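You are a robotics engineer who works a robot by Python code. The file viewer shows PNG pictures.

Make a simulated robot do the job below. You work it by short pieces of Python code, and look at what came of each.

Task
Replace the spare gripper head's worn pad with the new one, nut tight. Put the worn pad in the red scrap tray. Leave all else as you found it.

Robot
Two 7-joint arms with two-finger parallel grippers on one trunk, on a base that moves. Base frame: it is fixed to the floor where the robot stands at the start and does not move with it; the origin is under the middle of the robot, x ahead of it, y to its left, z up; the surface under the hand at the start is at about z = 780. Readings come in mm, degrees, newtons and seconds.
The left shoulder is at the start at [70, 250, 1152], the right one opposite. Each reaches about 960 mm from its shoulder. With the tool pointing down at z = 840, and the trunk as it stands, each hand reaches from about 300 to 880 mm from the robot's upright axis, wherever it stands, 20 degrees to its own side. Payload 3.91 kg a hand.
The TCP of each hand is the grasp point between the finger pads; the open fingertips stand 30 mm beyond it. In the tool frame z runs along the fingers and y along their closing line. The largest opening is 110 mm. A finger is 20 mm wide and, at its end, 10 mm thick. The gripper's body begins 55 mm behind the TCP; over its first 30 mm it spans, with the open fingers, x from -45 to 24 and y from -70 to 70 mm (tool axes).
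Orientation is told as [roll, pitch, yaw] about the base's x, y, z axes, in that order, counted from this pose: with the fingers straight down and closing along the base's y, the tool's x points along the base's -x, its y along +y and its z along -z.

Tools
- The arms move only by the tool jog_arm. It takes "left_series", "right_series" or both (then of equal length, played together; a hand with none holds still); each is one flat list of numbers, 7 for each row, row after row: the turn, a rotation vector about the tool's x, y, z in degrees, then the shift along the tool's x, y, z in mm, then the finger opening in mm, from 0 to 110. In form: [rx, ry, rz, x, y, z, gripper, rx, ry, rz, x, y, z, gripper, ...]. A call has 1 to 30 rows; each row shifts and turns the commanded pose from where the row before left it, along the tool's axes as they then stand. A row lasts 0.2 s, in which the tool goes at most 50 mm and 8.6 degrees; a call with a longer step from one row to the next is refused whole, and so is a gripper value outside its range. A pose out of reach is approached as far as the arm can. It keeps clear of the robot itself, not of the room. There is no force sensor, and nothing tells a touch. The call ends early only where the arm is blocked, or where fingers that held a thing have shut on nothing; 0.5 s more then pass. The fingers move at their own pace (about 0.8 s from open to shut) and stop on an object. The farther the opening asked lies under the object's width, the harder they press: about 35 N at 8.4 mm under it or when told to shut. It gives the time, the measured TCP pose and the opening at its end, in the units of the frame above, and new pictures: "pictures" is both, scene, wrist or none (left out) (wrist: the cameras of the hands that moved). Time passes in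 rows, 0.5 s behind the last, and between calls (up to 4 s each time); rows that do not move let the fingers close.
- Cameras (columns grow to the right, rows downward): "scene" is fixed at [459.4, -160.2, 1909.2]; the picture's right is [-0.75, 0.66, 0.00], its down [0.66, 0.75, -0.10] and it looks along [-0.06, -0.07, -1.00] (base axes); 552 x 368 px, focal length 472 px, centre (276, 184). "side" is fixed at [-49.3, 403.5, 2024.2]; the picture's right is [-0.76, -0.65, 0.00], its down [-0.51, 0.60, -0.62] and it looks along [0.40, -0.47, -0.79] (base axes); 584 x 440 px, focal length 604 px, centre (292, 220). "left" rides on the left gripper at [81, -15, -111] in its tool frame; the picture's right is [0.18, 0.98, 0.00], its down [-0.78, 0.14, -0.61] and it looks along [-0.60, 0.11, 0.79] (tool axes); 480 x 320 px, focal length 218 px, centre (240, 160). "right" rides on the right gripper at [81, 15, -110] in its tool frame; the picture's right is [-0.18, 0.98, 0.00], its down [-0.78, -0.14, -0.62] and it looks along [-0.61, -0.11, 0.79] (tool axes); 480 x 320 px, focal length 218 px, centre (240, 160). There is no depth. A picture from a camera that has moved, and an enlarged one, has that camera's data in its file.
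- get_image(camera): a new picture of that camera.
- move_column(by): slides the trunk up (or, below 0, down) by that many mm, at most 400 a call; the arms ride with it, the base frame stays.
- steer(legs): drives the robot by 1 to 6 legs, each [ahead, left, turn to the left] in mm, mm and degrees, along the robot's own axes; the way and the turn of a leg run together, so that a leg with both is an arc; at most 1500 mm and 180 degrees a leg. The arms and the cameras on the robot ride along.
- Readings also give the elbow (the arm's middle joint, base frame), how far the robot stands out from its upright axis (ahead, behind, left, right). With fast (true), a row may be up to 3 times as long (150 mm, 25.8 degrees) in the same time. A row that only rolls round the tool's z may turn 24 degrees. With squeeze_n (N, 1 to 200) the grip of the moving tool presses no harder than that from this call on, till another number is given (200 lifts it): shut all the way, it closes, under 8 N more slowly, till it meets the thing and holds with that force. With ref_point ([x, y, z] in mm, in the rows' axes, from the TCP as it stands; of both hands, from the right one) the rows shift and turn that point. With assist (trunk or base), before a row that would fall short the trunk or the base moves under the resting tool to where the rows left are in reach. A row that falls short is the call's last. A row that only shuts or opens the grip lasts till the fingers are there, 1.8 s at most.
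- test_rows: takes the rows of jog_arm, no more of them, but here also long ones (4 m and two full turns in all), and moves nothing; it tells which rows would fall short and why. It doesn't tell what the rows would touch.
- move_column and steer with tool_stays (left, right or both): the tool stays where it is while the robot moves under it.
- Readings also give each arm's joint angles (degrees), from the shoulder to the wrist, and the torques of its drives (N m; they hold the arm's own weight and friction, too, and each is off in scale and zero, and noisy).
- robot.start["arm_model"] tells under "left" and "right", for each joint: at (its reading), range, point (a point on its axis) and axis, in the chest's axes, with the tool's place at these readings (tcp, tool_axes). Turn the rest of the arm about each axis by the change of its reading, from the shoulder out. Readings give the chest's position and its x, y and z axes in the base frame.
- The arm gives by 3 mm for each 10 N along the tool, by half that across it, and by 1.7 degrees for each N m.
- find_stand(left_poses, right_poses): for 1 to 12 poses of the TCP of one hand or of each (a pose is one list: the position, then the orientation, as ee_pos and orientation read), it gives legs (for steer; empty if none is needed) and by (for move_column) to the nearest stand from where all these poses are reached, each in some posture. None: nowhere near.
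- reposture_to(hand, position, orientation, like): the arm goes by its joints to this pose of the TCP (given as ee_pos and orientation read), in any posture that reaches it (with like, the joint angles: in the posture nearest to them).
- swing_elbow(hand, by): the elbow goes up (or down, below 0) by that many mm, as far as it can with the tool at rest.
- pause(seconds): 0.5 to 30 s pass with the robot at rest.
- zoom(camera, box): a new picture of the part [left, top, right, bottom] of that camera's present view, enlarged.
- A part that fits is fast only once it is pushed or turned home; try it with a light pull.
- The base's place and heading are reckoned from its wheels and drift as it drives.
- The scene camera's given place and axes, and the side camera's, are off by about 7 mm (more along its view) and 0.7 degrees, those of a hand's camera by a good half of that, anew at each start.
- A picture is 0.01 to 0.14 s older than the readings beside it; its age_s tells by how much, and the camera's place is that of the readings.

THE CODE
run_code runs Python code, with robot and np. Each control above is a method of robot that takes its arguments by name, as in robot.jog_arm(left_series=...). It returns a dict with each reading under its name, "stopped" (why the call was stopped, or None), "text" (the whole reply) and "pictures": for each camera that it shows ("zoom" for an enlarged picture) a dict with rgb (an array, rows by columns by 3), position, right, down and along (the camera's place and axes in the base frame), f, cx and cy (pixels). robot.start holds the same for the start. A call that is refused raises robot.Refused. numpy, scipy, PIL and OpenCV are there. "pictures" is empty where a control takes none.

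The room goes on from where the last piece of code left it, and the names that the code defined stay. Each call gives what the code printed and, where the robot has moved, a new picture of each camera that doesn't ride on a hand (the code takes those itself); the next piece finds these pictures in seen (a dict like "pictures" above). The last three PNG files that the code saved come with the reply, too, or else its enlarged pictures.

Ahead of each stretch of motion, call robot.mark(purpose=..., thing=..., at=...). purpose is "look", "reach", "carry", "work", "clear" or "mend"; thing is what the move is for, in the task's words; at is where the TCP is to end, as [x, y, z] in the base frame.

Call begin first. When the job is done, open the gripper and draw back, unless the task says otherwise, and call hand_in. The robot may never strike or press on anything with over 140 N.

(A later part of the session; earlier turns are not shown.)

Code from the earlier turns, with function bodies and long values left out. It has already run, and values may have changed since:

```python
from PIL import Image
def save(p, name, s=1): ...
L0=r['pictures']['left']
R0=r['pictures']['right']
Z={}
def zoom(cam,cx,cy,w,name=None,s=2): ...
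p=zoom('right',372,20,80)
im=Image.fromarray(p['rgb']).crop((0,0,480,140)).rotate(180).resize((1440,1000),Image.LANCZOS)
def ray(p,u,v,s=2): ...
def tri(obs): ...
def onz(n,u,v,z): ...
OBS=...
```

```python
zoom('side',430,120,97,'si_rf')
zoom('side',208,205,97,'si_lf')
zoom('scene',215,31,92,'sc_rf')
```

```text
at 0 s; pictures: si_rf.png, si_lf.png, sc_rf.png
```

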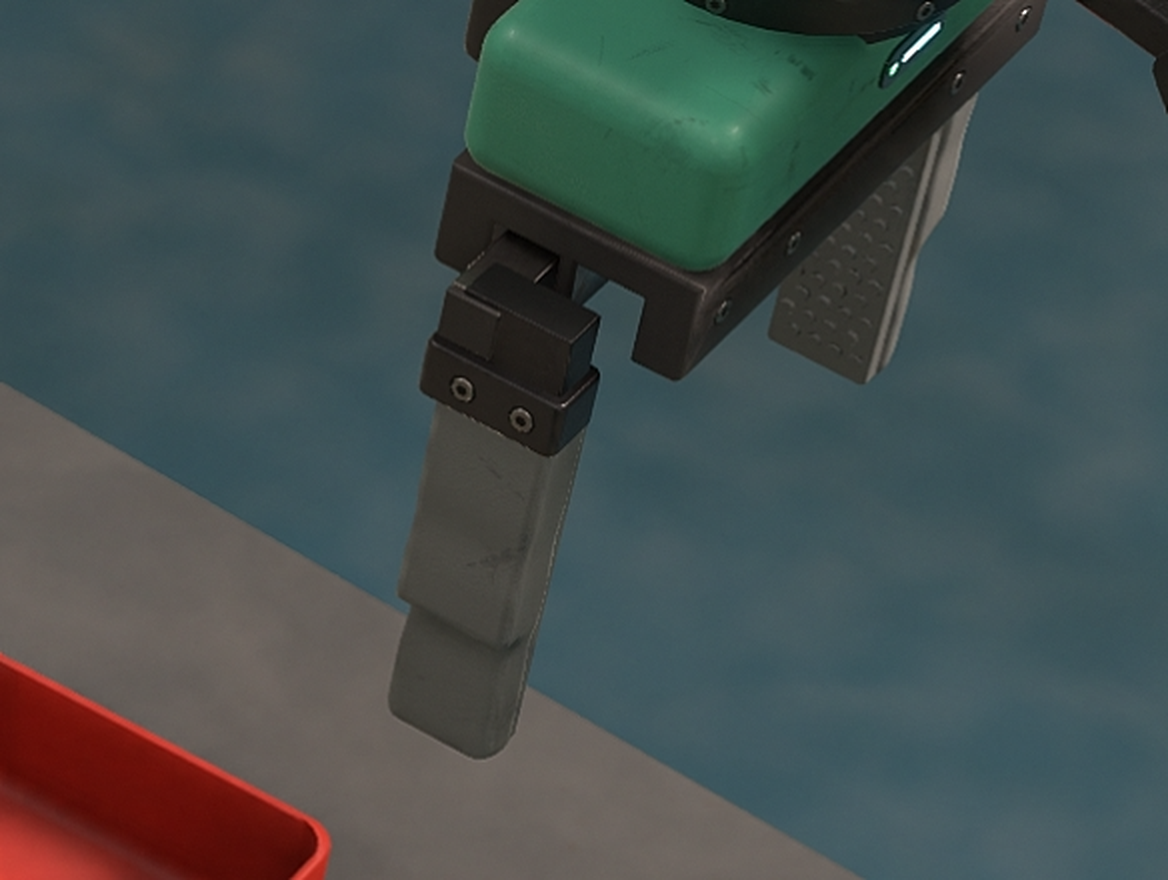

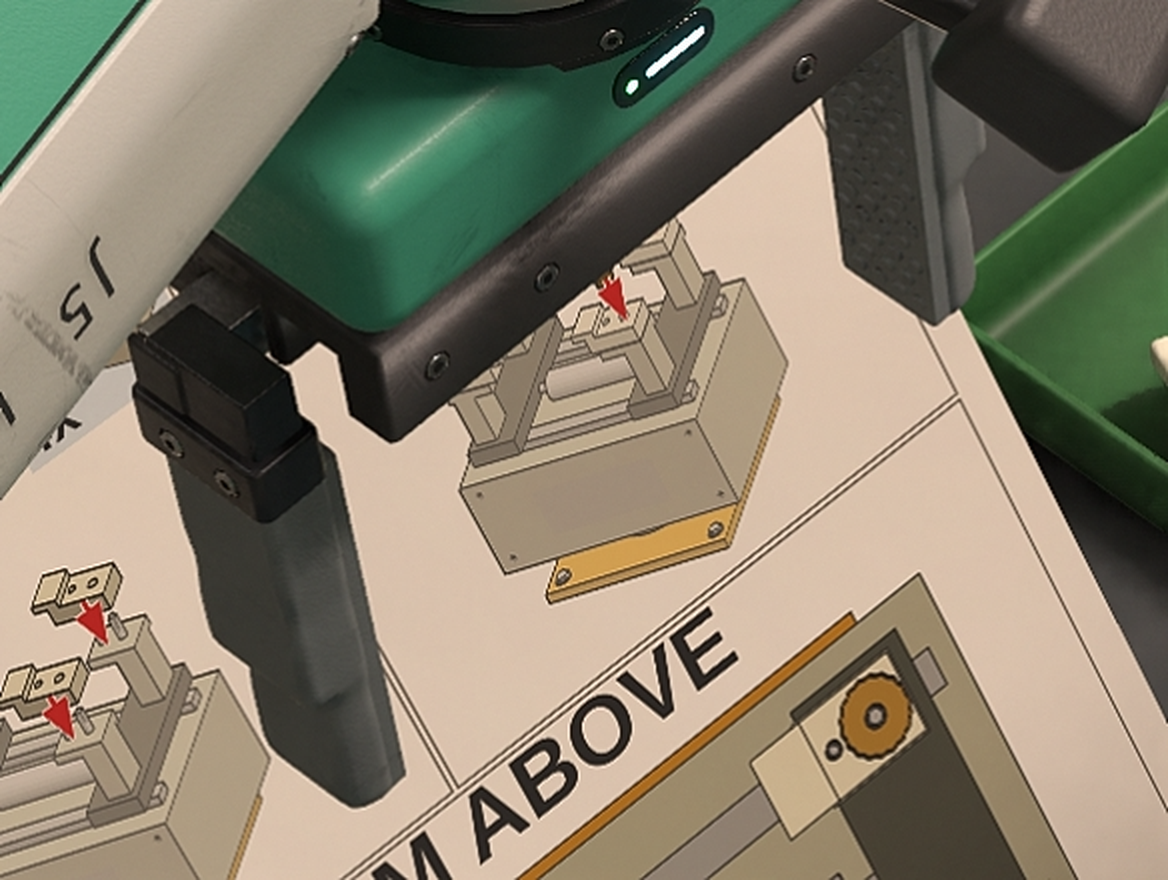

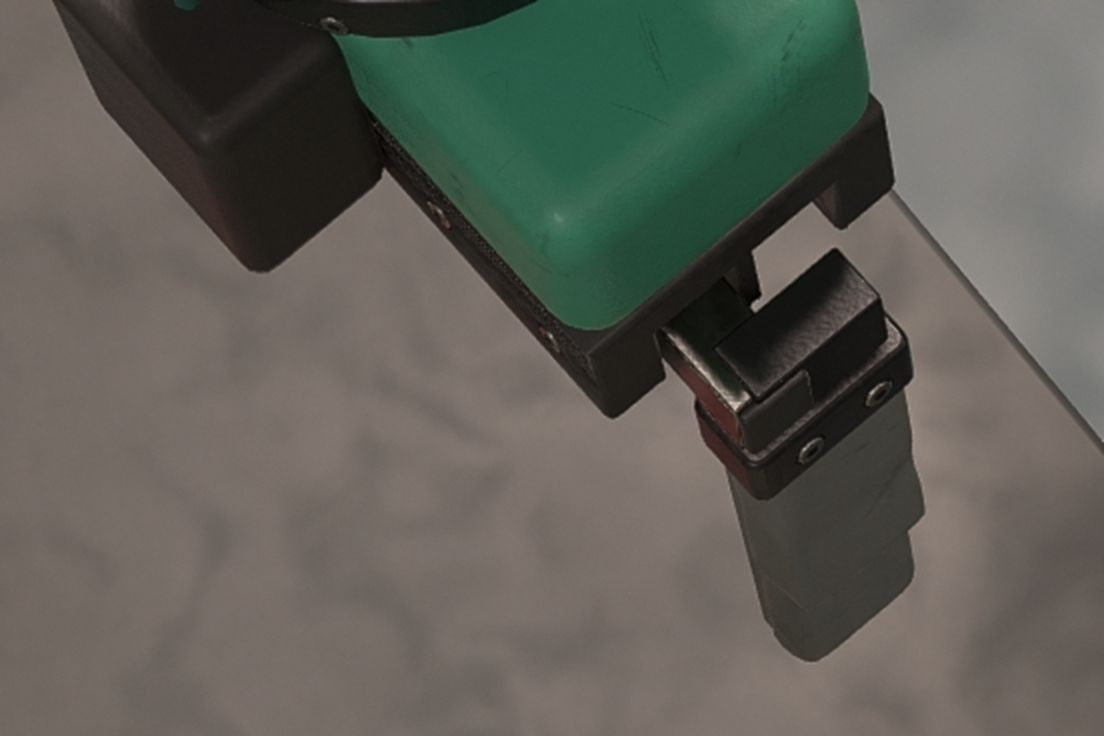

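```python
zoom('side',374,162,97,'si_red')
zoom('scene',132,101,138,'sc_red')
zoom('right',203,134,100,'r0_red')
```

```text
at 0 s; pictures: si_red.png, sc_red.png, r0_red.png
```

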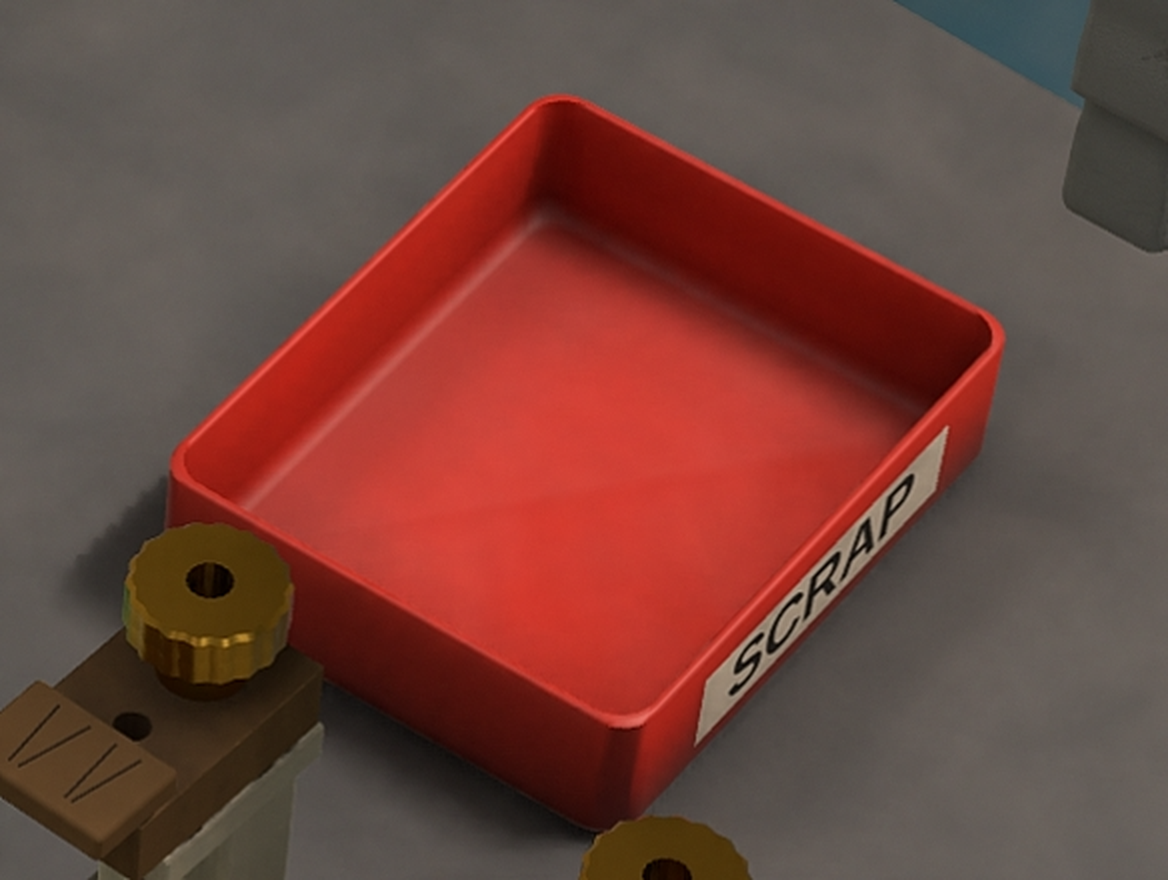

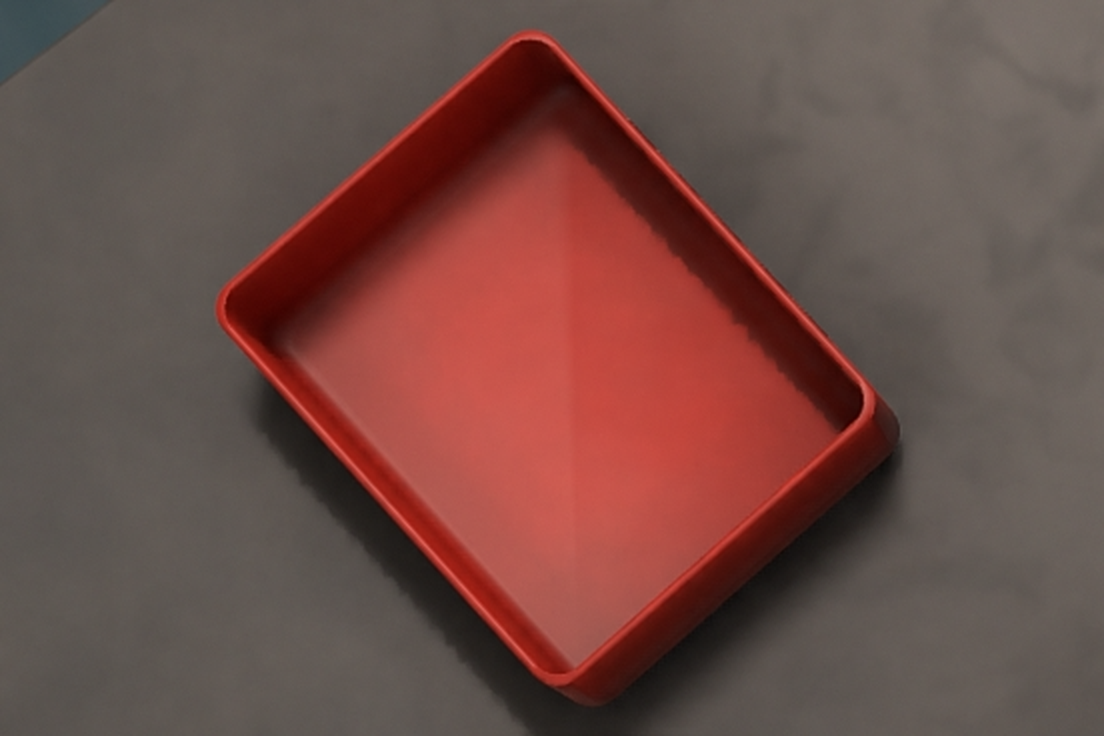

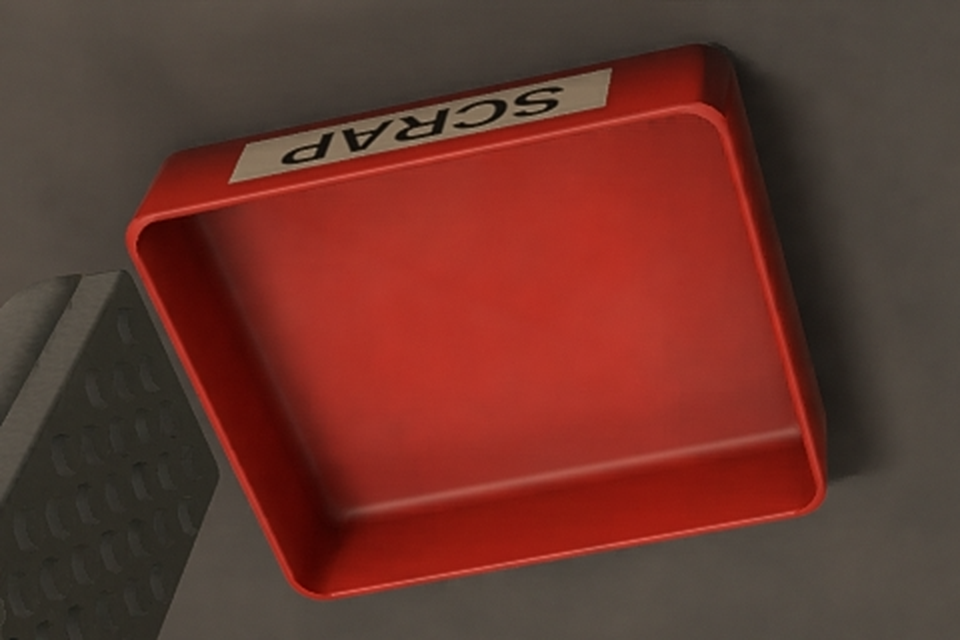

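```python
Z['L0']=L0; Z['R0']=R0
def mosaic(names,out,cols=2,s=2):
    ims=[Image.fromarray(Z[n]['rgb']).resize((Z[n]['rgb'].shape[1]*s,Z[n]['rgb'].shape[0]*s),Image.LANCZOS) for n in names]
    w=max(i.width for i in ims);h=max(i.height for i in ims)
    M=Image.new('RGB',(w*cols,h*((len(ims)+cols-1)//cols)))
    for k,i in enumerate(ims): M.paste(i,((k%cols)*w,(k//cols)*h))
    M.save(out)
zoom('right',140,180,180,'r0_f1')
zoom('right',350,152,180,'r0_f2')
```

```text
at 0 s; pictures: r0_f1.png, r0_f2.png
```

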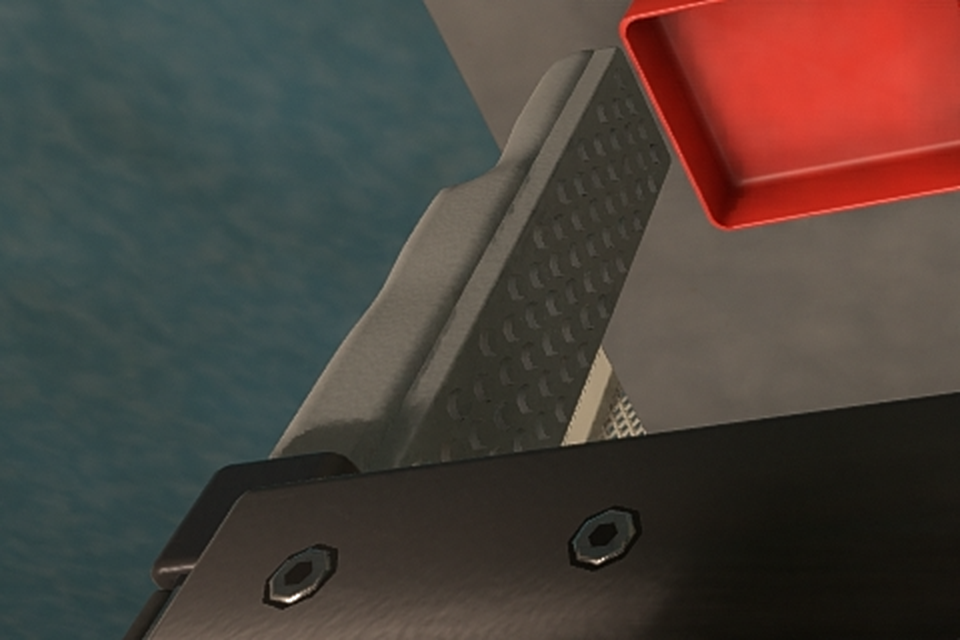

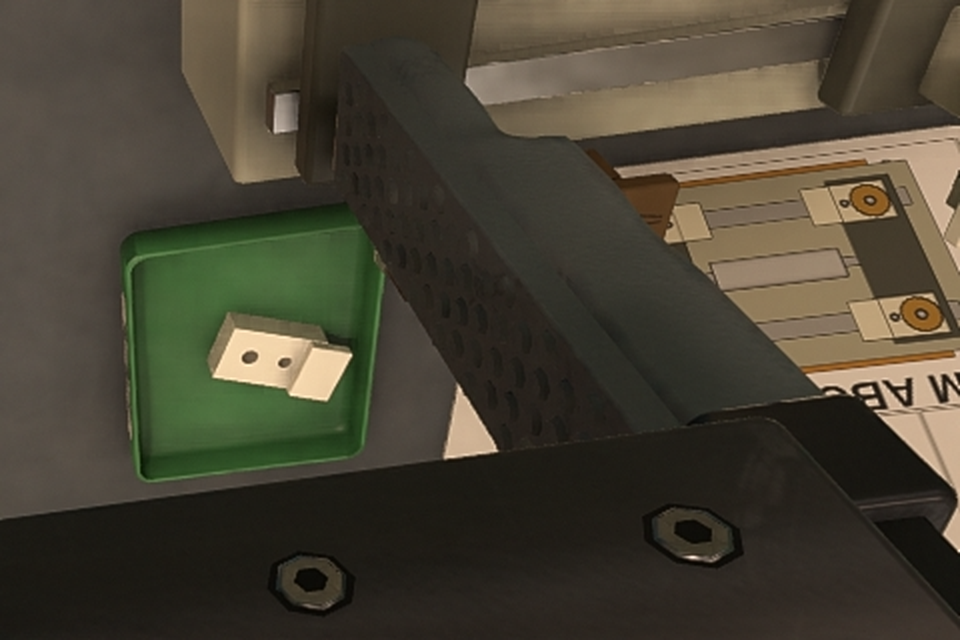

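```python
zoom('left',130,152,180,'l0_f1')
zoom('left',340,180,180,'l0_f2')
```

```text
at 0 s; pictures: l0_f1.png, l0_f2.png
```

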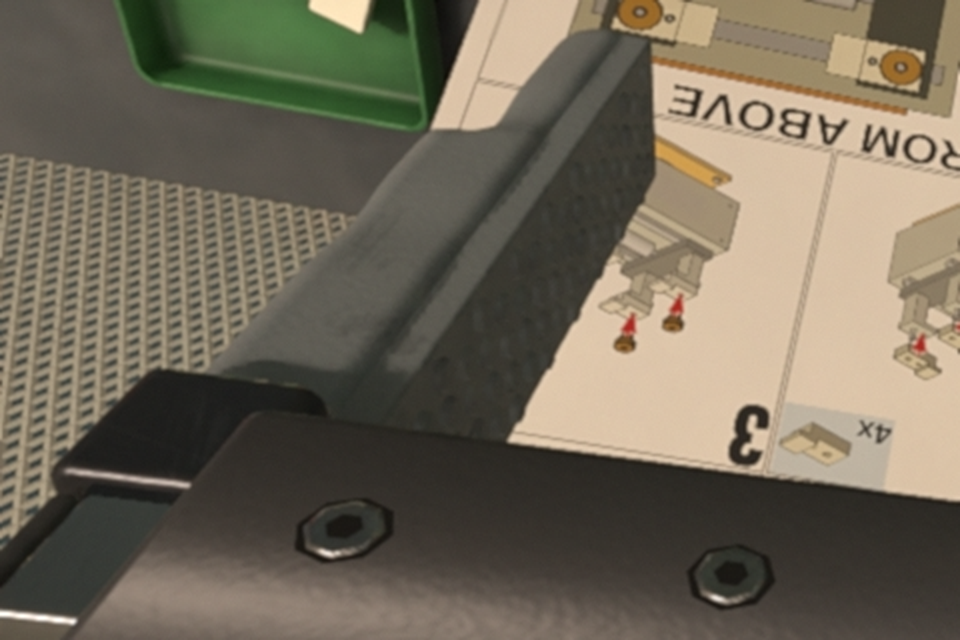

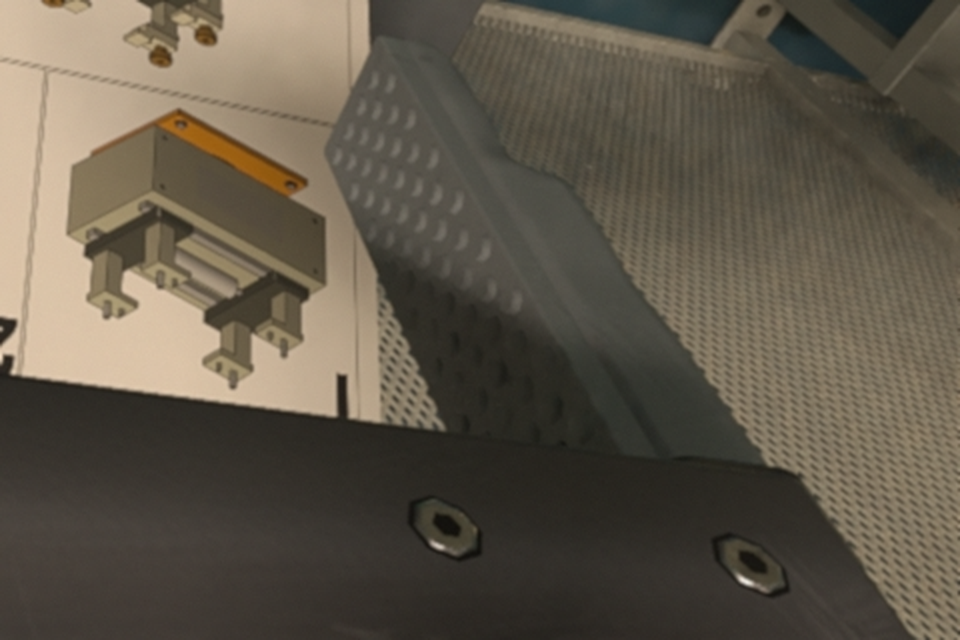

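```python
from scipy.spatial.transform import Rotation as Ro
from scipy.optimize import least_squares
R00=np.diag([-1.,1,-1])
def Rtool(o): return Ro.from_euler('xyz',o,degrees=True).as_matrix()@R00
S0=robot.start
POSE={}  # image name -> readings
for n in Z: POSE[n]=S0
def camof(n): 
    return {'sc':'scene','si':'side'}.get(n[:2]) or {'r':'right','l':'left'}[n[0].lower()]
def camR(p):
    R=np.array([p['right'],p['down'],p['along']],float).T
    U,_,Vt=np.linalg.svd(R); return U@Vt
CAL={c:np.zeros(6) for c in ['scene','side','left','right']}
def campose(n,cal=None):
    cal=cal or CAL; p=Z[n]; d=cal[camof(n)]; R=camR(p)
    return np.array(p['position'],float)+R@d[:3], R@Ro.from_rotvec(np.radians(d[3:])).as_matrix()
def proj(n,X,cal=None,s=2):
    o,R=campose(n,cal); q=(np.asarray(X)-o)@R; p=Z[n]
    return s*np.stack([p['cx']+p['f']*q[...,0]/q[...,2],p['cy']+p['f']*q[...,1]/q[...,2]],-1)
def rayc(n,u,v,s=2):
    o,R=campose(n); p=Z[n]; d=R@np.array([(u/s-p['cx'])/p['f'],(v/s-p['cy'])/p['f'],1]); return o,d/np.linalg.norm(d)
def tri(obs):
    A=np.zeros((3,3));b=np.zeros(3);rs=[]
    for n,u,v in obs:
        o,d=rayc(n,u,v); M=np.eye(3)-np.outer(d,d);A+=M;b+=M@o;rs.append((o,M))
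    X=np.linalg.solve(A,b); return X,[round(float(np.linalg.norm(M@(X-o))),2) for o,M in rs]
def onz(n,u,v,z):
    o,d=rayc(n,u,v); return o+d*(z-o[2])/d[2]
OBS['newH1'].append(('l0_new',399,325)); OBS['newH2'].append(('l0_new',508,380))
OBS['newC1'].append(('l0_new',303,358)); OBS['newC2'].append(('l0_new',329,207)); OBS['newC2b'].append(('l0_new',375,184)); OBS['newC3b'].append(('l0_new',657,330))
OBS['lab1']=[('si_red',948,426),('r0_red',229,183)]
OBS['lab2']=[('si_red',696,746),('r0_red',612,68)]
OBS['lab3']=[('si_red',707,680),('r0_red',606,106)]
OBS['shN1']=[('si_new',153,800),('r0_c',279,374),('l0_a',694,580)]
OBS['shC1']=[('si_new',197,658),('r0_c',357,283),('l0_a',626,510)]
# tool-fixed points: (hand, key, image,u,v)
TOBS=[('right','s-a','r0_f1',299,575),('right','s-b','r0_f1',603,536),('right','s+b','r0_f2',311,580),('right','s+a','r0_f2',693,532),
('left','s-a','l0_f1',344,527),('left','s-b','l0_f1',731,573),('left','s+b','l0_f2',446,525),('left','s+a','l0_f2',752,563),
('right','s+a','si_rf',723,312),('right','s+b','si_rf',794,242),('right','s-b','si_rf',958,81),('right','s-a','si_rf',1024,16),
('left','s+a','si_lf',437,365),('left','s+b','si_lf',546,278),('left','s-b','si_lf',805,67),
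('right','f-','si_rf',461,389),('right','f+','si_rf',522,420),('left','f-','si_lf',170,442),('left','f+','si_lf',226,484),('right','f-','sc_rf',811,451),('right','f+','sc_rf',878,393),
('right','t--','si_rf',768,340),('right','t+-','si_rf',864,384),('left','t--','si_lf',843,266),('left','t+-','si_lf',934,326),
('right','t+-','r0_f1',619,46),('right','t--','r0_f1',671,160),('right','t++','r0_f2',342,50),('right','t-+','r0_f2',334,182),
('left','t+-','l0_f1',650,38),('left','t--','l0_f1',657,172),('left','t++','l0_f2',381,36),('left','t-+','l0_f2',324,151)]
def tpt(k,g):
    sx,sz,ya,yb,fx,fy,fz,tx,ty,tz=g; sg={'+':1,'-':-1}
    if k[0]=='s': return np.array([sx,sg[k[1]]*(ya if k[2]=='a' else yb),sz])
    if k[0]=='f': return np.array([sg[k[1]]*fx,fy,fz])
    return np.array([sg[k[1]]*tx,sg[k[2]]*ty,tz])
G0=np.array([24,-62,47,26,6,70,-45,10,55,30.]); GS=np.array([2,20,20,20,20,20,20,.7,.5,.5])
def BA(verbose=True,extra=None):
    global CAL,PT,G
    keys=list(OBS); cams=list(CAL)
    x0=np.concatenate([np.concatenate([CAL[c] for c in cams]),G0,np.concatenate([tri(OBS[k])[0] for k in keys])])
    def unpack(x): return {c:x[6*i:6*i+6] for i,c in enumerate(cams)},x[24:34],{k:x[34+3*i:37+3*i] for i,k in enumerate(keys)}
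    def res(x,lab=None):
        cal,g,P=unpack(x); r=[]
        for c in cams: r+=list(cal[c]/(np.array([5,5,9,.5,.5,.5]) if c in('scene','side') else np.array([3,3,4,.3,.3,.3])))
        r+=list((g-G0)/GS)
        for k in keys:
            for n,u,v in OBS[k]:
                e=proj(n,P[k],cal)-[u,v]; sg=1.5 if camof(n) in('scene','side') else np.hypot(1.5,2*Z[n]['f']*0.0012)
                r+=list(e/sg)
                if lab is not None: lab.append((k,n,e))
        for h,k,n,u,v in TOBS:
            S=POSE[n]; X=np.array(S[h+'_ee_pos'])+Rtool(S[h+'_orientation'])@tpt(k,g)
            e=proj(n,X,cal)-[u,v]; r+=list(e/(3 if k[0]=='t' else 2))
            if lab is not None: lab.append((h+k,n,e))
        zs=[P[k][2] for k in('nutW','nutB','nutC','nutD')]; r+=list((np.array(zs)-np.mean(zs))/0.3)
        if extra: r+=extra(P)
        return np.array(r)
    s=least_squares(res,x0,loss='soft_l1',f_scale=2); CAL,G,PT=unpack(s.x)
    C=np.linalg.inv(s.jac.T@s.jac); sd=np.sqrt(np.diag(C))
    if verbose:
        lab=[];res(s.x,lab)
        print('cost',s.cost,len(s.fun)); print([(k,n,e.round(1).tolist()) for k,n,e in lab if np.abs(e).max()>3])
        for c in cams: print(c,CAL[c])
        print(G)
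        for i,k in enumerate(keys): print(k,PT[k],sd[34+3*i:37+3*i])
BA()
```

```text
cost 825.1351919017205 202
[('nutB', 'r0_a', [-1.6, -3.5]), ('shN1', 'si_new', [3.4, 2.1]), ('shN1', 'r0_c', [-0.1, 326.6]), ('shN1', 'l0_a', [1.7, 141.8]), ('shC1', 'si_new', [1.5, 43.2]), ('shC1', 'r0_c', [0.9, 498.0]), ('shC1', 'l0_a', [-5.3, 225.6]), ('rightt++', 'r0_f2', [-1.5, -4.2]), ('leftt--', 'l0_f1', [-0.4, 3.8])]
scene [ 0.35  3.17 -0.31  0.01 -0.38 -0.28]
side [ 3.38  5.57 -2.46 -0.12 -0.22 -0.07]
left [-2.95  2.29  4.7  -0.4   0.01 -0.31]
right [-3.65  0.8   2.91 -0.09 -0.09  0.65]
[ 23.44 -64.01  46.16  25.34   5.59  71.51 -48.26   9.64  55.87  29.94]
nutW [ 442.12 -346.03 1043.86] [0.47 0.44 0.85]
nutB [ 338.07 -342.24 1043.89] [0.42 0.34 0.83]
nutC [ 448.5  -165.86 1043.77] [0.48 0.45 0.87]
nutD [ 344.54 -162.07 1043.76] [0.45 0.39 0.87]
pinW [ 442.79 -326.05 1020.68] [0.51 0.48 1.01]
pinB [ 338.74 -322.32 1020.52] [0.47 0.45 1.  ]
newH1 [ 655.19 -352.54  799.98] [1.21 0.86 1.92]
newH2 [ 662.4  -333.84  800.39] [1.21 0.85 1.91]
newC1 [ 665.33 -372.54  800.03] [1.24 0.89 1.95]
newC2 [ 633.71 -359.86  800.81] [1.18 0.86 1.88]
newC2b [ 634.03 -360.06  785.35] [1.21 0.88 1.95]
newC3b [ 653.29 -311.07  785.19] [1.22 0.84 1.94]
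lab1 [ 459.29 -669.14  814.09] [1.55 2.2  3.16]
lab2 [ 456.09 -569.32  792.78] [1.29 1.45 2.46]
lab3 [ 456.09 -569.05  815.18] [1.25 1.4  2.36]
shN1 [ 590.45 -139.1   927.99] [0.97 0.63 1.43]
shC1 [ 583.75 -146.75  957.05] [0.93 0.77 1.88]
at 0 s; pictures: none, as the robot has not moved
```

```python
OBS['shN1']=[('si_new',153,800),('l0_a',694,580)]
OBS['shC1']=[('si_new',197,658),('l0_a',626,510)]
OBS['shN2']=[('r0_f2',922,314),('l0_f1',901,66)]
BA()
zt=PT['pinW'][2]; zn=PT['nutW'][2]
print('nut dia', np.linalg.norm(onz('sc_n2',192,573,zn-1)-onz('sc_n2',391,573,zn-1)),'hole',np.linalg.norm(onz('sc_n2',264,573,zn)-onz('sc_n2',319,573,zn)))
for nm,o in {'Wc1':[('sc_worn',501,164),('si_worn',733,370)],'toe1':[('sc_worn',590,606),('si_worn',367,449)],'toe2':[('sc_worn',751,474),('si_worn',510,543)],'toe3':[('sc_worn',664,364),('si_worn',587,470)],'toe4':[('sc_worn',499,492),('si_worn',447,377)],
 'red1':[('sc_red',530,33),('si_red',558,97),('r0_red',131,228)],'red2':[('sc_red',871,398),('si_red',628,722),('r0_red',715,110)],'red3':[('sc_red',556,682),('si_red',176,466),('r0_red',818,510)],'red4':[('sc_red',220,310)],
 'redA':[('sc_red',530,33),('si_red',998,333),('r0_red',131,228)],'redB':[('sc_red',220,310),('si_red',558,97),('r0_red',305,594)],
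 'gr1':[('sc_new',32,340),('si_new',603,77),('r0_new',176,605)],'gr2':[('sc_new',1035,318)],
 }.items():
    if len(o)>1: print(nm,*tri(o))
print('W corners',onz('sc_worn',501,164,zt),onz('sc_worn',336,295,zt))
def zat(n,u,v,xy):
    o,d=rayc(n,u,v); t=((np.array(xy)-o[:2])@d[:2])/(d[:2]@d[:2]); return o+t*d
c=onz('si_n2',348,402,zt); print(c, zat('si_n2',348,458,c[:2]), zat('si_n2',348,492,c[:2]))
c=onz('si_n2',333,293,zn-1); print(c, zat('si_n2',333,327,c[:2]))
print('hole sizes',np.linalg.norm(onz('sc_new',516,324,800)-onz('sc_new',564,324,800)),np.linalg.norm(onz('sc_new',553,421,800)-onz('sc_new',591,421,800)))
print('stud top',zat('sc_worn',469,291,PT['nutW'][:2]),zat('sc_n3',481,267,PT['nutB'][:2]),'pin top',zat('sc_worn',559,404,PT['pinW'][:2]),zat('sc_n3',563,385,PT['pinB'][:2]))
```

```text
cost 317.61954477474205 202
[('shN1', 'l0_a', [2.9, 141.9]), ('shC1', 'si_new', [140.7, -0.3]), ('shC1', 'l0_a', [7.0, 7.7]), ('rightt++', 'r0_f2', [0.1, -3.2]), ('leftt--', 'l0_f1', [-1.5, 3.6]), ('leftt++', 'l0_f2', [-3.6, -1.9])]
scene [-0.4   2.79  0.05  0.   -0.34 -0.28]
side [ 3.23  3.92 -2.42 -0.2  -0.2  -0.09]
left [-2.96  2.52  5.06 -0.32  0.05 -0.27]
right [-3.64  1.05  3.25  0.01 -0.12  0.49]
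[ 23.42 -64.04  45.92  25.21   5.59  71.32 -48.24   9.62  55.79  29.95]
nutW [ 441.99 -346.22 1043.48] [0.46 0.45 0.86]
nutB [ 337.89 -342.5  1043.47] [0.41 0.34 0.83]
nutC [ 448.4  -166.08 1043.41] [0.47 0.45 0.87]
nutD [ 344.44 -162.31 1043.43] [0.44 0.39 0.87]
pinW [ 442.65 -326.25 1020.25] [0.5  0.48 1.02]
pinB [ 338.6  -322.5  1020.24] [0.46 0.46 1.  ]
newH1 [ 655.07 -352.78  798.64] [1.2  0.88 1.94]
newH2 [ 662.29 -334.07  799.04] [1.19 0.86 1.93]
newC1 [ 665.22 -372.79  798.67] [1.23 0.91 1.97]
newC2 [ 633.57 -360.1   799.49] [1.16 0.87 1.9 ]
newC2b [ 633.88 -360.3   784.01] [1.2  0.9  1.97]
newC3b [ 653.16 -311.28  783.83] [1.21 0.86 1.96]
lab1 [ 459.49 -670.27  812.17] [1.54 2.23 3.2 ]
lab2 [ 456.1  -570.12  791.15] [1.28 1.47 2.49]
lab3 [ 456.1  -569.79  813.67] [1.24 1.43 2.39]
shN1 [ 588.78 -137.71  930.73] [2.24 1.64 3.61]
shC1 [ 500.48 -106.36 1076.62] [1.54 1.37 2.62]
shN2 [632.28 -66.48 865.25] [1.46 0.91 2.28]
nut dia 30.353880592165055 hole 8.379580537816372
Wc1 [ 424.76 -360.93 1018.4 ] [0.04, 0.04]
toe1 [ 459.97 -296.3  1026.58] [0.1, 0.1]
toe2 [ 427.06 -295.95 1025.66] [0.35, 0.35]
toe3 [ 426.29 -317.83 1027.03] [0.09, 0.09]
toe4 [ 459.28 -319.16 1027.14] [0.16, 0.16]
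red1 [ 482.38 -651.26  888.7 ] [20.71, 69.62, 50.67]
red2 [ 459.08 -543.22  821.04] [1.45, 0.56, 0.94]
red3 [ 582.95 -540.38  820.23] [0.14, 0.88, 0.96]
redA [ 465.01 -698.17  816.9 ] [0.55, 0.28, 0.47]
redB [ 587.41 -693.79  818.07] [0.87, 0.62, 0.27]
gr1 [ 730.37 -415.5   803.8 ] [1.21, 1.03, 0.25]
W corners [ 424.81 -360.54 1020.25] [ 458.29 -361.63 1020.25]
[ 432.07 -151.43 1020.25] [ 432.15 -151.36 1003.93] [ 432.2  -151.32  993.86]
[ 438.16 -154.84 1042.48] [ 438.22 -154.79 1032.91]
hole sizes 9.397759555636911 7.427107263848582
stud top [ 442.11 -346.24 1029.68] [ 338.14 -342.67 1029.19] pin top [ 442.7  -326.26 1013.72] [ 338.68 -322.56 1013.9 ]
at 0 s; pictures: none, as the robot has not moved
```

```python
del OBS['shN1'],OBS['shC1']
BA()
from scipy.spatial.transform import Slerp
from scipy.interpolate import PchipInterpolator
CMD={h:[np.array(S0[h+'_ee_pos'],float),Rtool(S0[h+'_orientation']),110.] for h in('left','right')}
def Ry(yaw): return Rtool([0,0,yaw])
def torows(h,poses):
    p,R,g=CMD[h]; rows=[]
    for q,Q,gg in poses:
        rv=np.degrees(Ro.from_matrix(R.T@Q).as_rotvec()); d=R.T@(np.array(q)-p)
        rows+=[*map(float,rv),*map(float,d),float(gg)]; p,R=np.array(q,float),Q
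    return rows
N=PT['nutW']
for y0 in (-60,-80,-100,-120):
    poses=[([N[0],N[1],1130],Ry(y0),50),([N[0],N[1],1061],Ry(y0),50)]+[([N[0],N[1],1061],Ry(y0+20*k),50) for k in range(1,21)]
    r=robot.test_rows(left_series=torows('left',poses)); print(y0,r['text'])
```

```text
cost 16.507716569198983 194
[('rightt++', 'r0_f2', [-0.7, -3.2]), ('leftt+-', 'l0_f1', [1.2, 3.4]), ('leftt--', 'l0_f1', [-0.8, 4.2]), ('leftt++', 'l0_f2', [-3.5, -0.0])]
scene [-1.21  3.34 -0.28  0.03 -0.27 -0.25]
side [ 2.32  4.28 -2.54 -0.18 -0.17 -0.08]
left [-3.06  2.7   4.47 -0.22  0.07 -0.35]
right [-3.72  1.11  2.69 -0.   -0.07  0.49]
[ 23.39 -64.27  46.18  25.35   5.59  71.55 -48.61   9.65  55.97  29.96]
nutW [ 441.82 -345.95 1044.07] [0.46 0.44 0.85]
nutB [ 337.74 -342.2  1044.03] [0.41 0.34 0.83]
nutC [ 448.32 -165.87 1043.97] [0.47 0.45 0.87]
nutD [ 344.39 -162.03 1044.  ] [0.44 0.39 0.87]
pinW [ 442.45 -325.94 1020.97] [0.49 0.48 1.01]
pinB [ 338.45 -322.15 1020.94] [0.46 0.45 1.  ]
newH1 [ 654.31 -352.35  800.12] [1.18 0.87 1.92]
newH2 [ 661.54 -333.67  800.49] [1.18 0.85 1.92]
newC1 [ 664.43 -372.33  800.17] [1.21 0.9  1.96]
newC2 [ 632.83 -359.66  800.98] [1.15 0.86 1.89]
newC2b [ 633.12 -359.85  785.55] [1.19 0.89 1.95]
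newC3b [ 652.41 -310.92  785.3 ] [1.19 0.85 1.95]
lab1 [ 458.77 -669.24  813.96] [1.53 2.21 3.17]
lab2 [ 455.58 -569.47  792.57] [1.27 1.46 2.47]
lab3 [ 455.59 -569.16  815.02] [1.23 1.41 2.37]
shN2 [630.99 -66.69 866.87] [1.44 0.91 2.26]
-60 left hand would fall short: row 1, 2, 3, 4, 5, 6, 7, 8, 9, 10, 11, 12, 13, 14, 15, 16, 17, 18, 19, 20, 21, 22 (row 1: the arm would meet the robot's body; short by 65.0 mm and 12.0 degrees; no clear posture reaches the last pose from here; it does with the base -71.0 mm ahead and -71.0 to the left; it does with the tool turned by [-28.0, 10.0, 0.0] degrees about the base axes; with assist the robot looks for a place from which the rows are in reach)
-80 left hand would fall short: row 1, 2, 3, 4, 5, 6, 7, 8, 9, 10, 11, 12, 13, 14, 15, 16, 17, 18, 19, 20, 21, 22 (row 1: the arm would meet the robot's body; short by 60.0 mm and 14.0 degrees; no clear posture reaches the last pose from here; it does with the base -71.0 mm ahead and -71.0 to the left; it does with the tool turned by [-15.0, -1.0, 0.0] degrees about the base axes; with assist the robot looks for a place from which the rows are in reach)
-100 left hand would fall short: row 1, 2, 3, 4, 5, 6, 7, 8, 9, 10, 11, 12, 13, 14, 15, 16, 17, 18, 19, 20, 21, 22 (row 1: joint 2, 7 at its end (1 is at the shoulder); short by 65.0 mm and 20.0 degrees; no clear posture reaches the last pose from here; it does with the base -71.0 mm ahead and -71.0 to the left; it does with the tool turned by [-26.0, -15.0, 0.0] degrees about the base axes; with assist the robot looks for a place from which the rows are in reach)
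-120 left hand would fall short: row 1, 2, 3, 4, 5, 6, 7, 8, 9, 10, 11, 12, 13, 14, 15, 16, 17, 18, 19, 20, 21, 22 (row 1: joint 7 at its end (1 is at the shoulder); short by 108.0 mm and 38.0 degrees; no clear posture reaches the last pose from here; it does with the base -71.0 mm ahead and -71.0 to the left; it does with the tool turned by [-15.0, -3.0, 0.0] degrees about the base axes; with assist the robot looks for a place from which the rows are in reach)
at 0 s; pictures: scene, side
```

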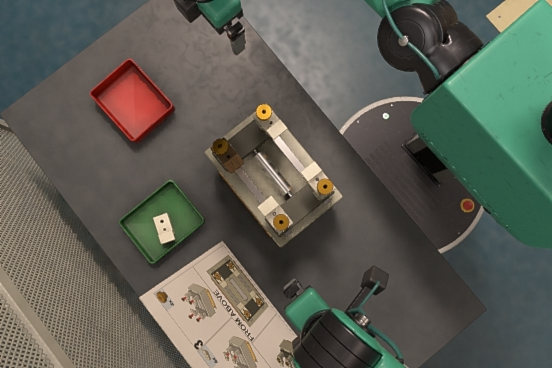

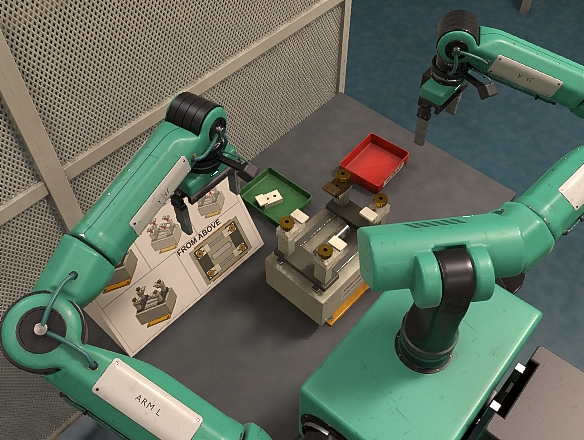

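```python
lp=[[N[0],N[1],1061,0,0,y] for y in(-90,0,90,180)]+[[N[0],N[1],1130,0,0,-90],[N[0],N[1]-50,1100,0,0,-90]]
rp=[[442,-335,1040,0,0,-92],[442,-335,1120,0,0,-92],[523,-620,820,0,0,-92],[657,-345,818,0,0,-111],[657,-345,950,0,0,-111]]
r=robot.find_stand(left_poses=lp,right_poses=rp); print(r['text'])
for u,v in[(245,15),(486,310),(5,110),(420,366)]:
    Z['sc_full']=S0['pictures']['scene']; print('table',onz('sc_full',2*u,2*v,780))
print('sheet',onz('sc_full',2*222,2*241,790), tri([('sc_full',2*222,2*241),('l0_a',513,440)]))
Z['si_full']=S0['pictures']['side']
print('sheet top',tri([('sc_full',2*139,2*298),('si_full',2*232,2*172)]))
print('head corners',tri([('sc_n2',1026,268),('si_label',378,545)]))
zoom('scene',440,90,224,'tmp1')
zoom('side',470,160,228,'tmp2')
```

```text
legs: [[75.0, -150.0, 0.0]]
by: 0.0
table [ 174.87 -615.22  780.  ]
table [217.01 299.99 780.  ]
table [ 775.   -817.11  780.  ]
table [419.35 292.44 780.  ]
sheet [ 578.65 -225.92  790.  ] (array([ 579.26, -226.4 ,  783.08]), [0.13, 0.13])
sheet top (array([ 746.87, -257.86,  914.81]), [28.68, 28.68])
head corners (array([ 313.78, -122.93,  917.98]), [0.33, 0.33])
at 0 s; pictures: scene, side, tmp1.png, tmp2.png
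```

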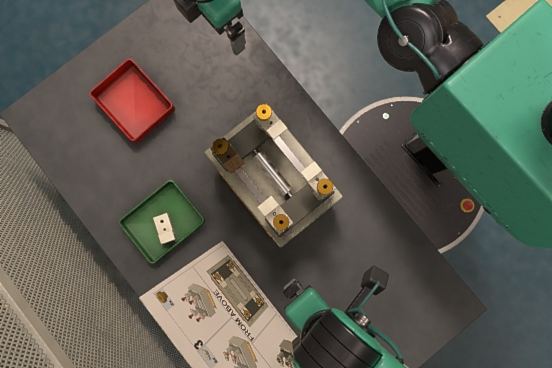

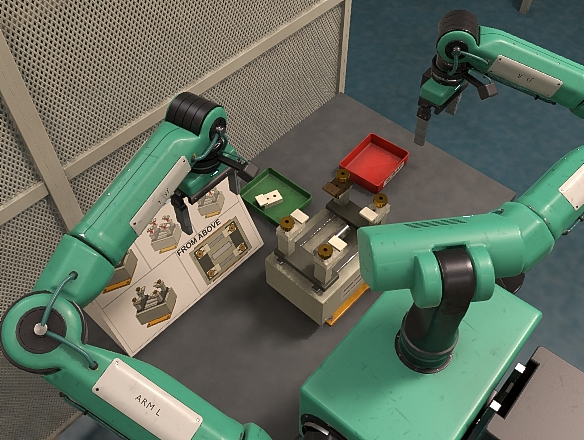

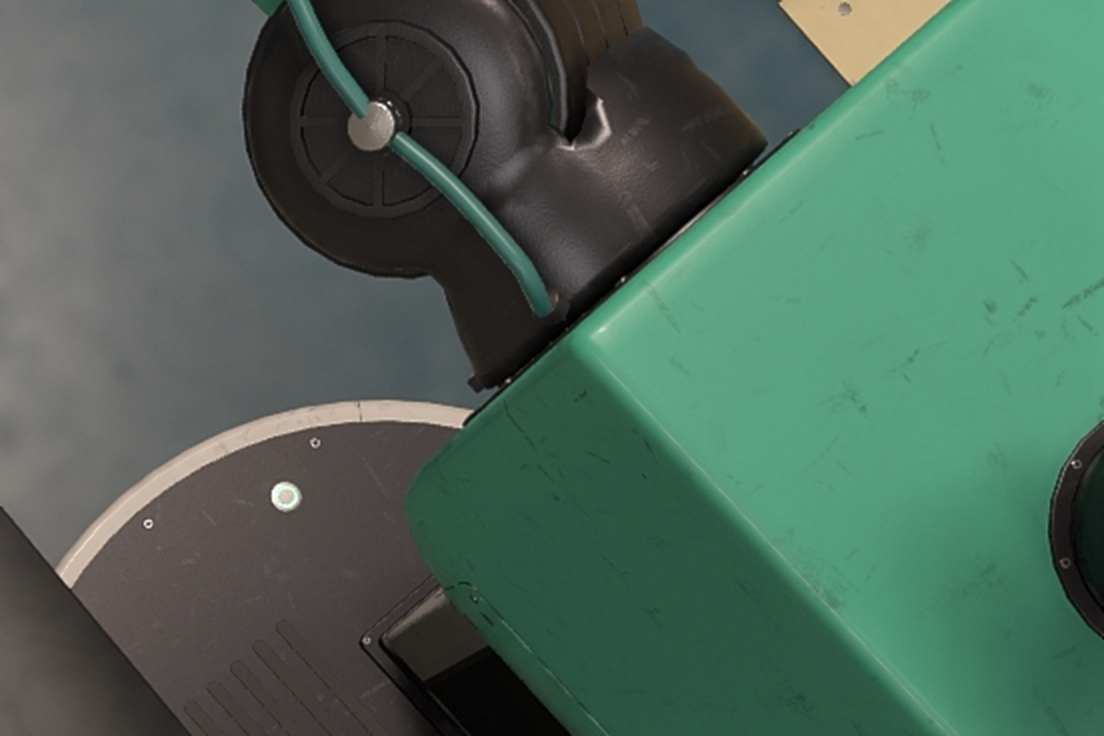

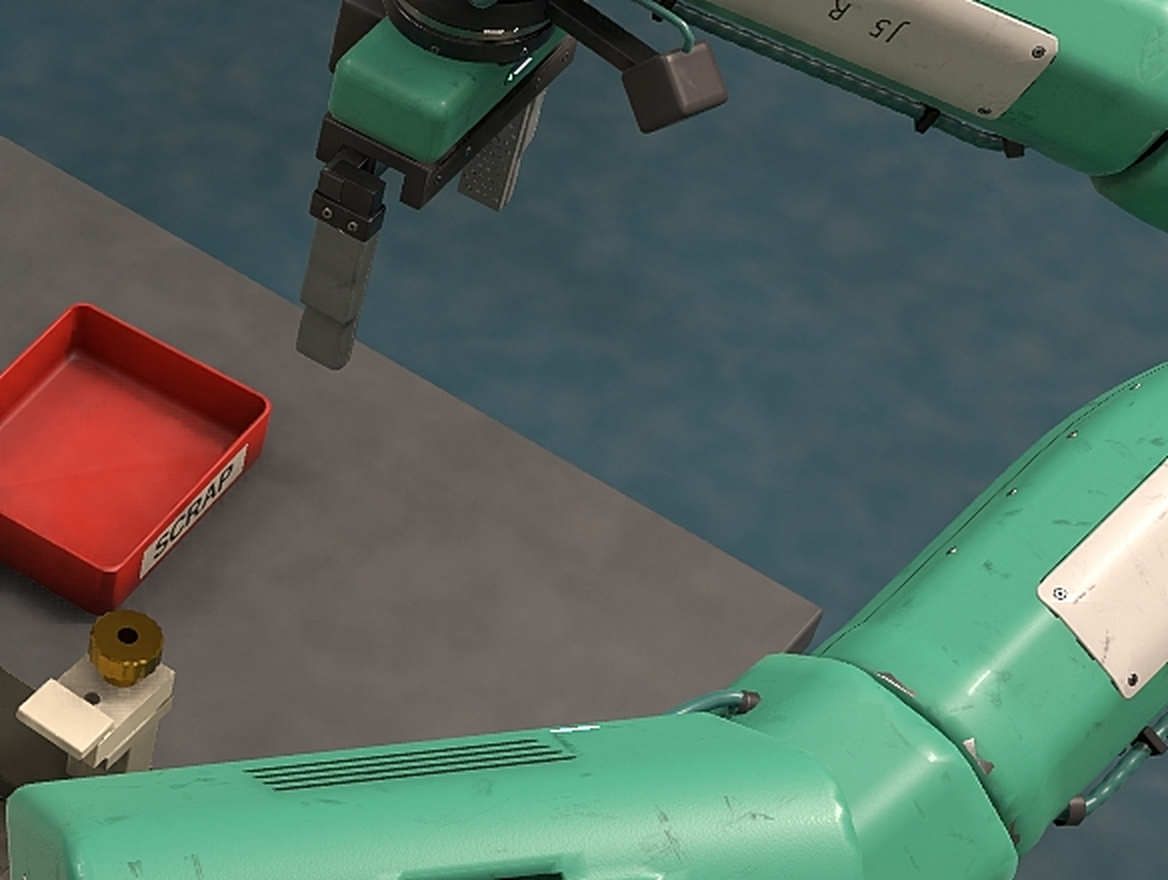

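```python
for sy in (-200,-250):
    off=np.array([0,-sy,0.])
    for y0 in (-50,-65,-80,-95):
        poses=[(np.array([N[0],N[1],1130])+off,Ry(y0),50),(np.array([N[0],N[1],1061])+off,Ry(y0),50)]+[(np.array([N[0],N[1],1061])+off,Ry(y0+15*k),50) for k in range(1,28)]
        r=robot.test_rows(left_series=torows('left',poses)); print(sy,y0,r['text'][:330])
    for ya in (-92,):
        pl=[([442,-400,1150],ya),([442,-335,1100],ya),([442,-335,1036],ya),([442,-335,1090],ya),([500,-560,1050],ya),([523,-620,820],ya),([523,-620,920],ya),([657,-345,920],ya-19),([657,-345,818],ya-19),([657,-345,1000],ya-19),([442,-335,1100],ya)]
        r=robot.test_rows(right_series=torows('right',[(np.array(p)+off,Ry(y),50) for p,y in pl]),left_series=torows('left',[([470,250,1200],Ry(0),50)]*len(pl))); print('R',sy,r['text'][:600])
```

```text
-200 -50 left hand would fall short: row 25, 26, 27, 28, 29 (row 25: the arm would meet the robot's body; short by 1.0 mm and 7.0 degrees; another posture of the arm reaches the last pose; with assist the robot looks for a place from which the rows are in reach)
-200 -65 left hand would fall short: row 26, 27, 28, 29 (row 26: the arm would meet the robot's body; short by 0.0 mm and 7.0 degrees; another posture of the arm reaches the last pose; with assist the robot looks for a place from which the rows are in reach)
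-200 -80 left hand would fall short: row 27, 28, 29 (row 27: the arm would meet the robot's body; short by 0.0 mm and 7.0 degrees; another posture of the arm reaches the last pose; with assist the robot looks for a place from which the rows are in reach)
-200 -95 left hand would fall short: row 1, 2, 28, 29 (row 1: joint 7 at its end (1 is at the shoulder); short by 9.0 mm and 5.0 degrees; another posture of the arm reaches the last pose; with assist the robot looks for a place from which the rows are in reach)
R -200 right hand would fall short: row 8, 9, 10, 11 (row 8: joint 1, 2 at its end (1 is at the shoulder); short by 79.0 mm and 5.0 degrees; another posture of the arm reaches the last pose; with assist the robot looks for a place from which the rows are in reach)
-250 -50 left hand would fall short: row 26, 27, 28, 29 (row 26: the arm would meet the robot's body; short by 0.0 mm and 7.0 degrees; another posture of the arm reaches the last pose; with assist the robot looks for a place from which the rows are in reach)
-250 -65 left hand would fall short: row 27, 28, 29 (row 27: the arm would meet the robot's body; short by 1.0 mm and 7.0 degrees; another posture of the arm reaches the last pose; with assist the robot looks for a place from which the rows are in reach)
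-250 -80 left hand would fall short: row 28, 29 (row 28: the arm would meet the robot's body; short by 1.0 mm and 7.0 degrees; another posture of the arm reaches the last pose; with assist the robot looks for a place from which the rows are in reach)
-250 -95 left hand would fall short: row 1, 2, 29 (row 1: joint 6, 7 at its end (1 is at the shoulder); short by 5.0 mm and 5.0 degrees; another posture of the arm reaches the last pose; with assist the robot looks for a place from which the rows are in reach)
R -250 right hand would fall short: row 3, 4, 8, 9, 10, 11 (row 3: joint 1, 2 at its end (1 is at the shoulder); short by 53.0 mm and 0.0 degrees; the last pose is in reach with the trunk moved by 100.0 mm; with assist the robot looks for a place from which the rows are in reach)
at 0 s; pictures: scene, side
```

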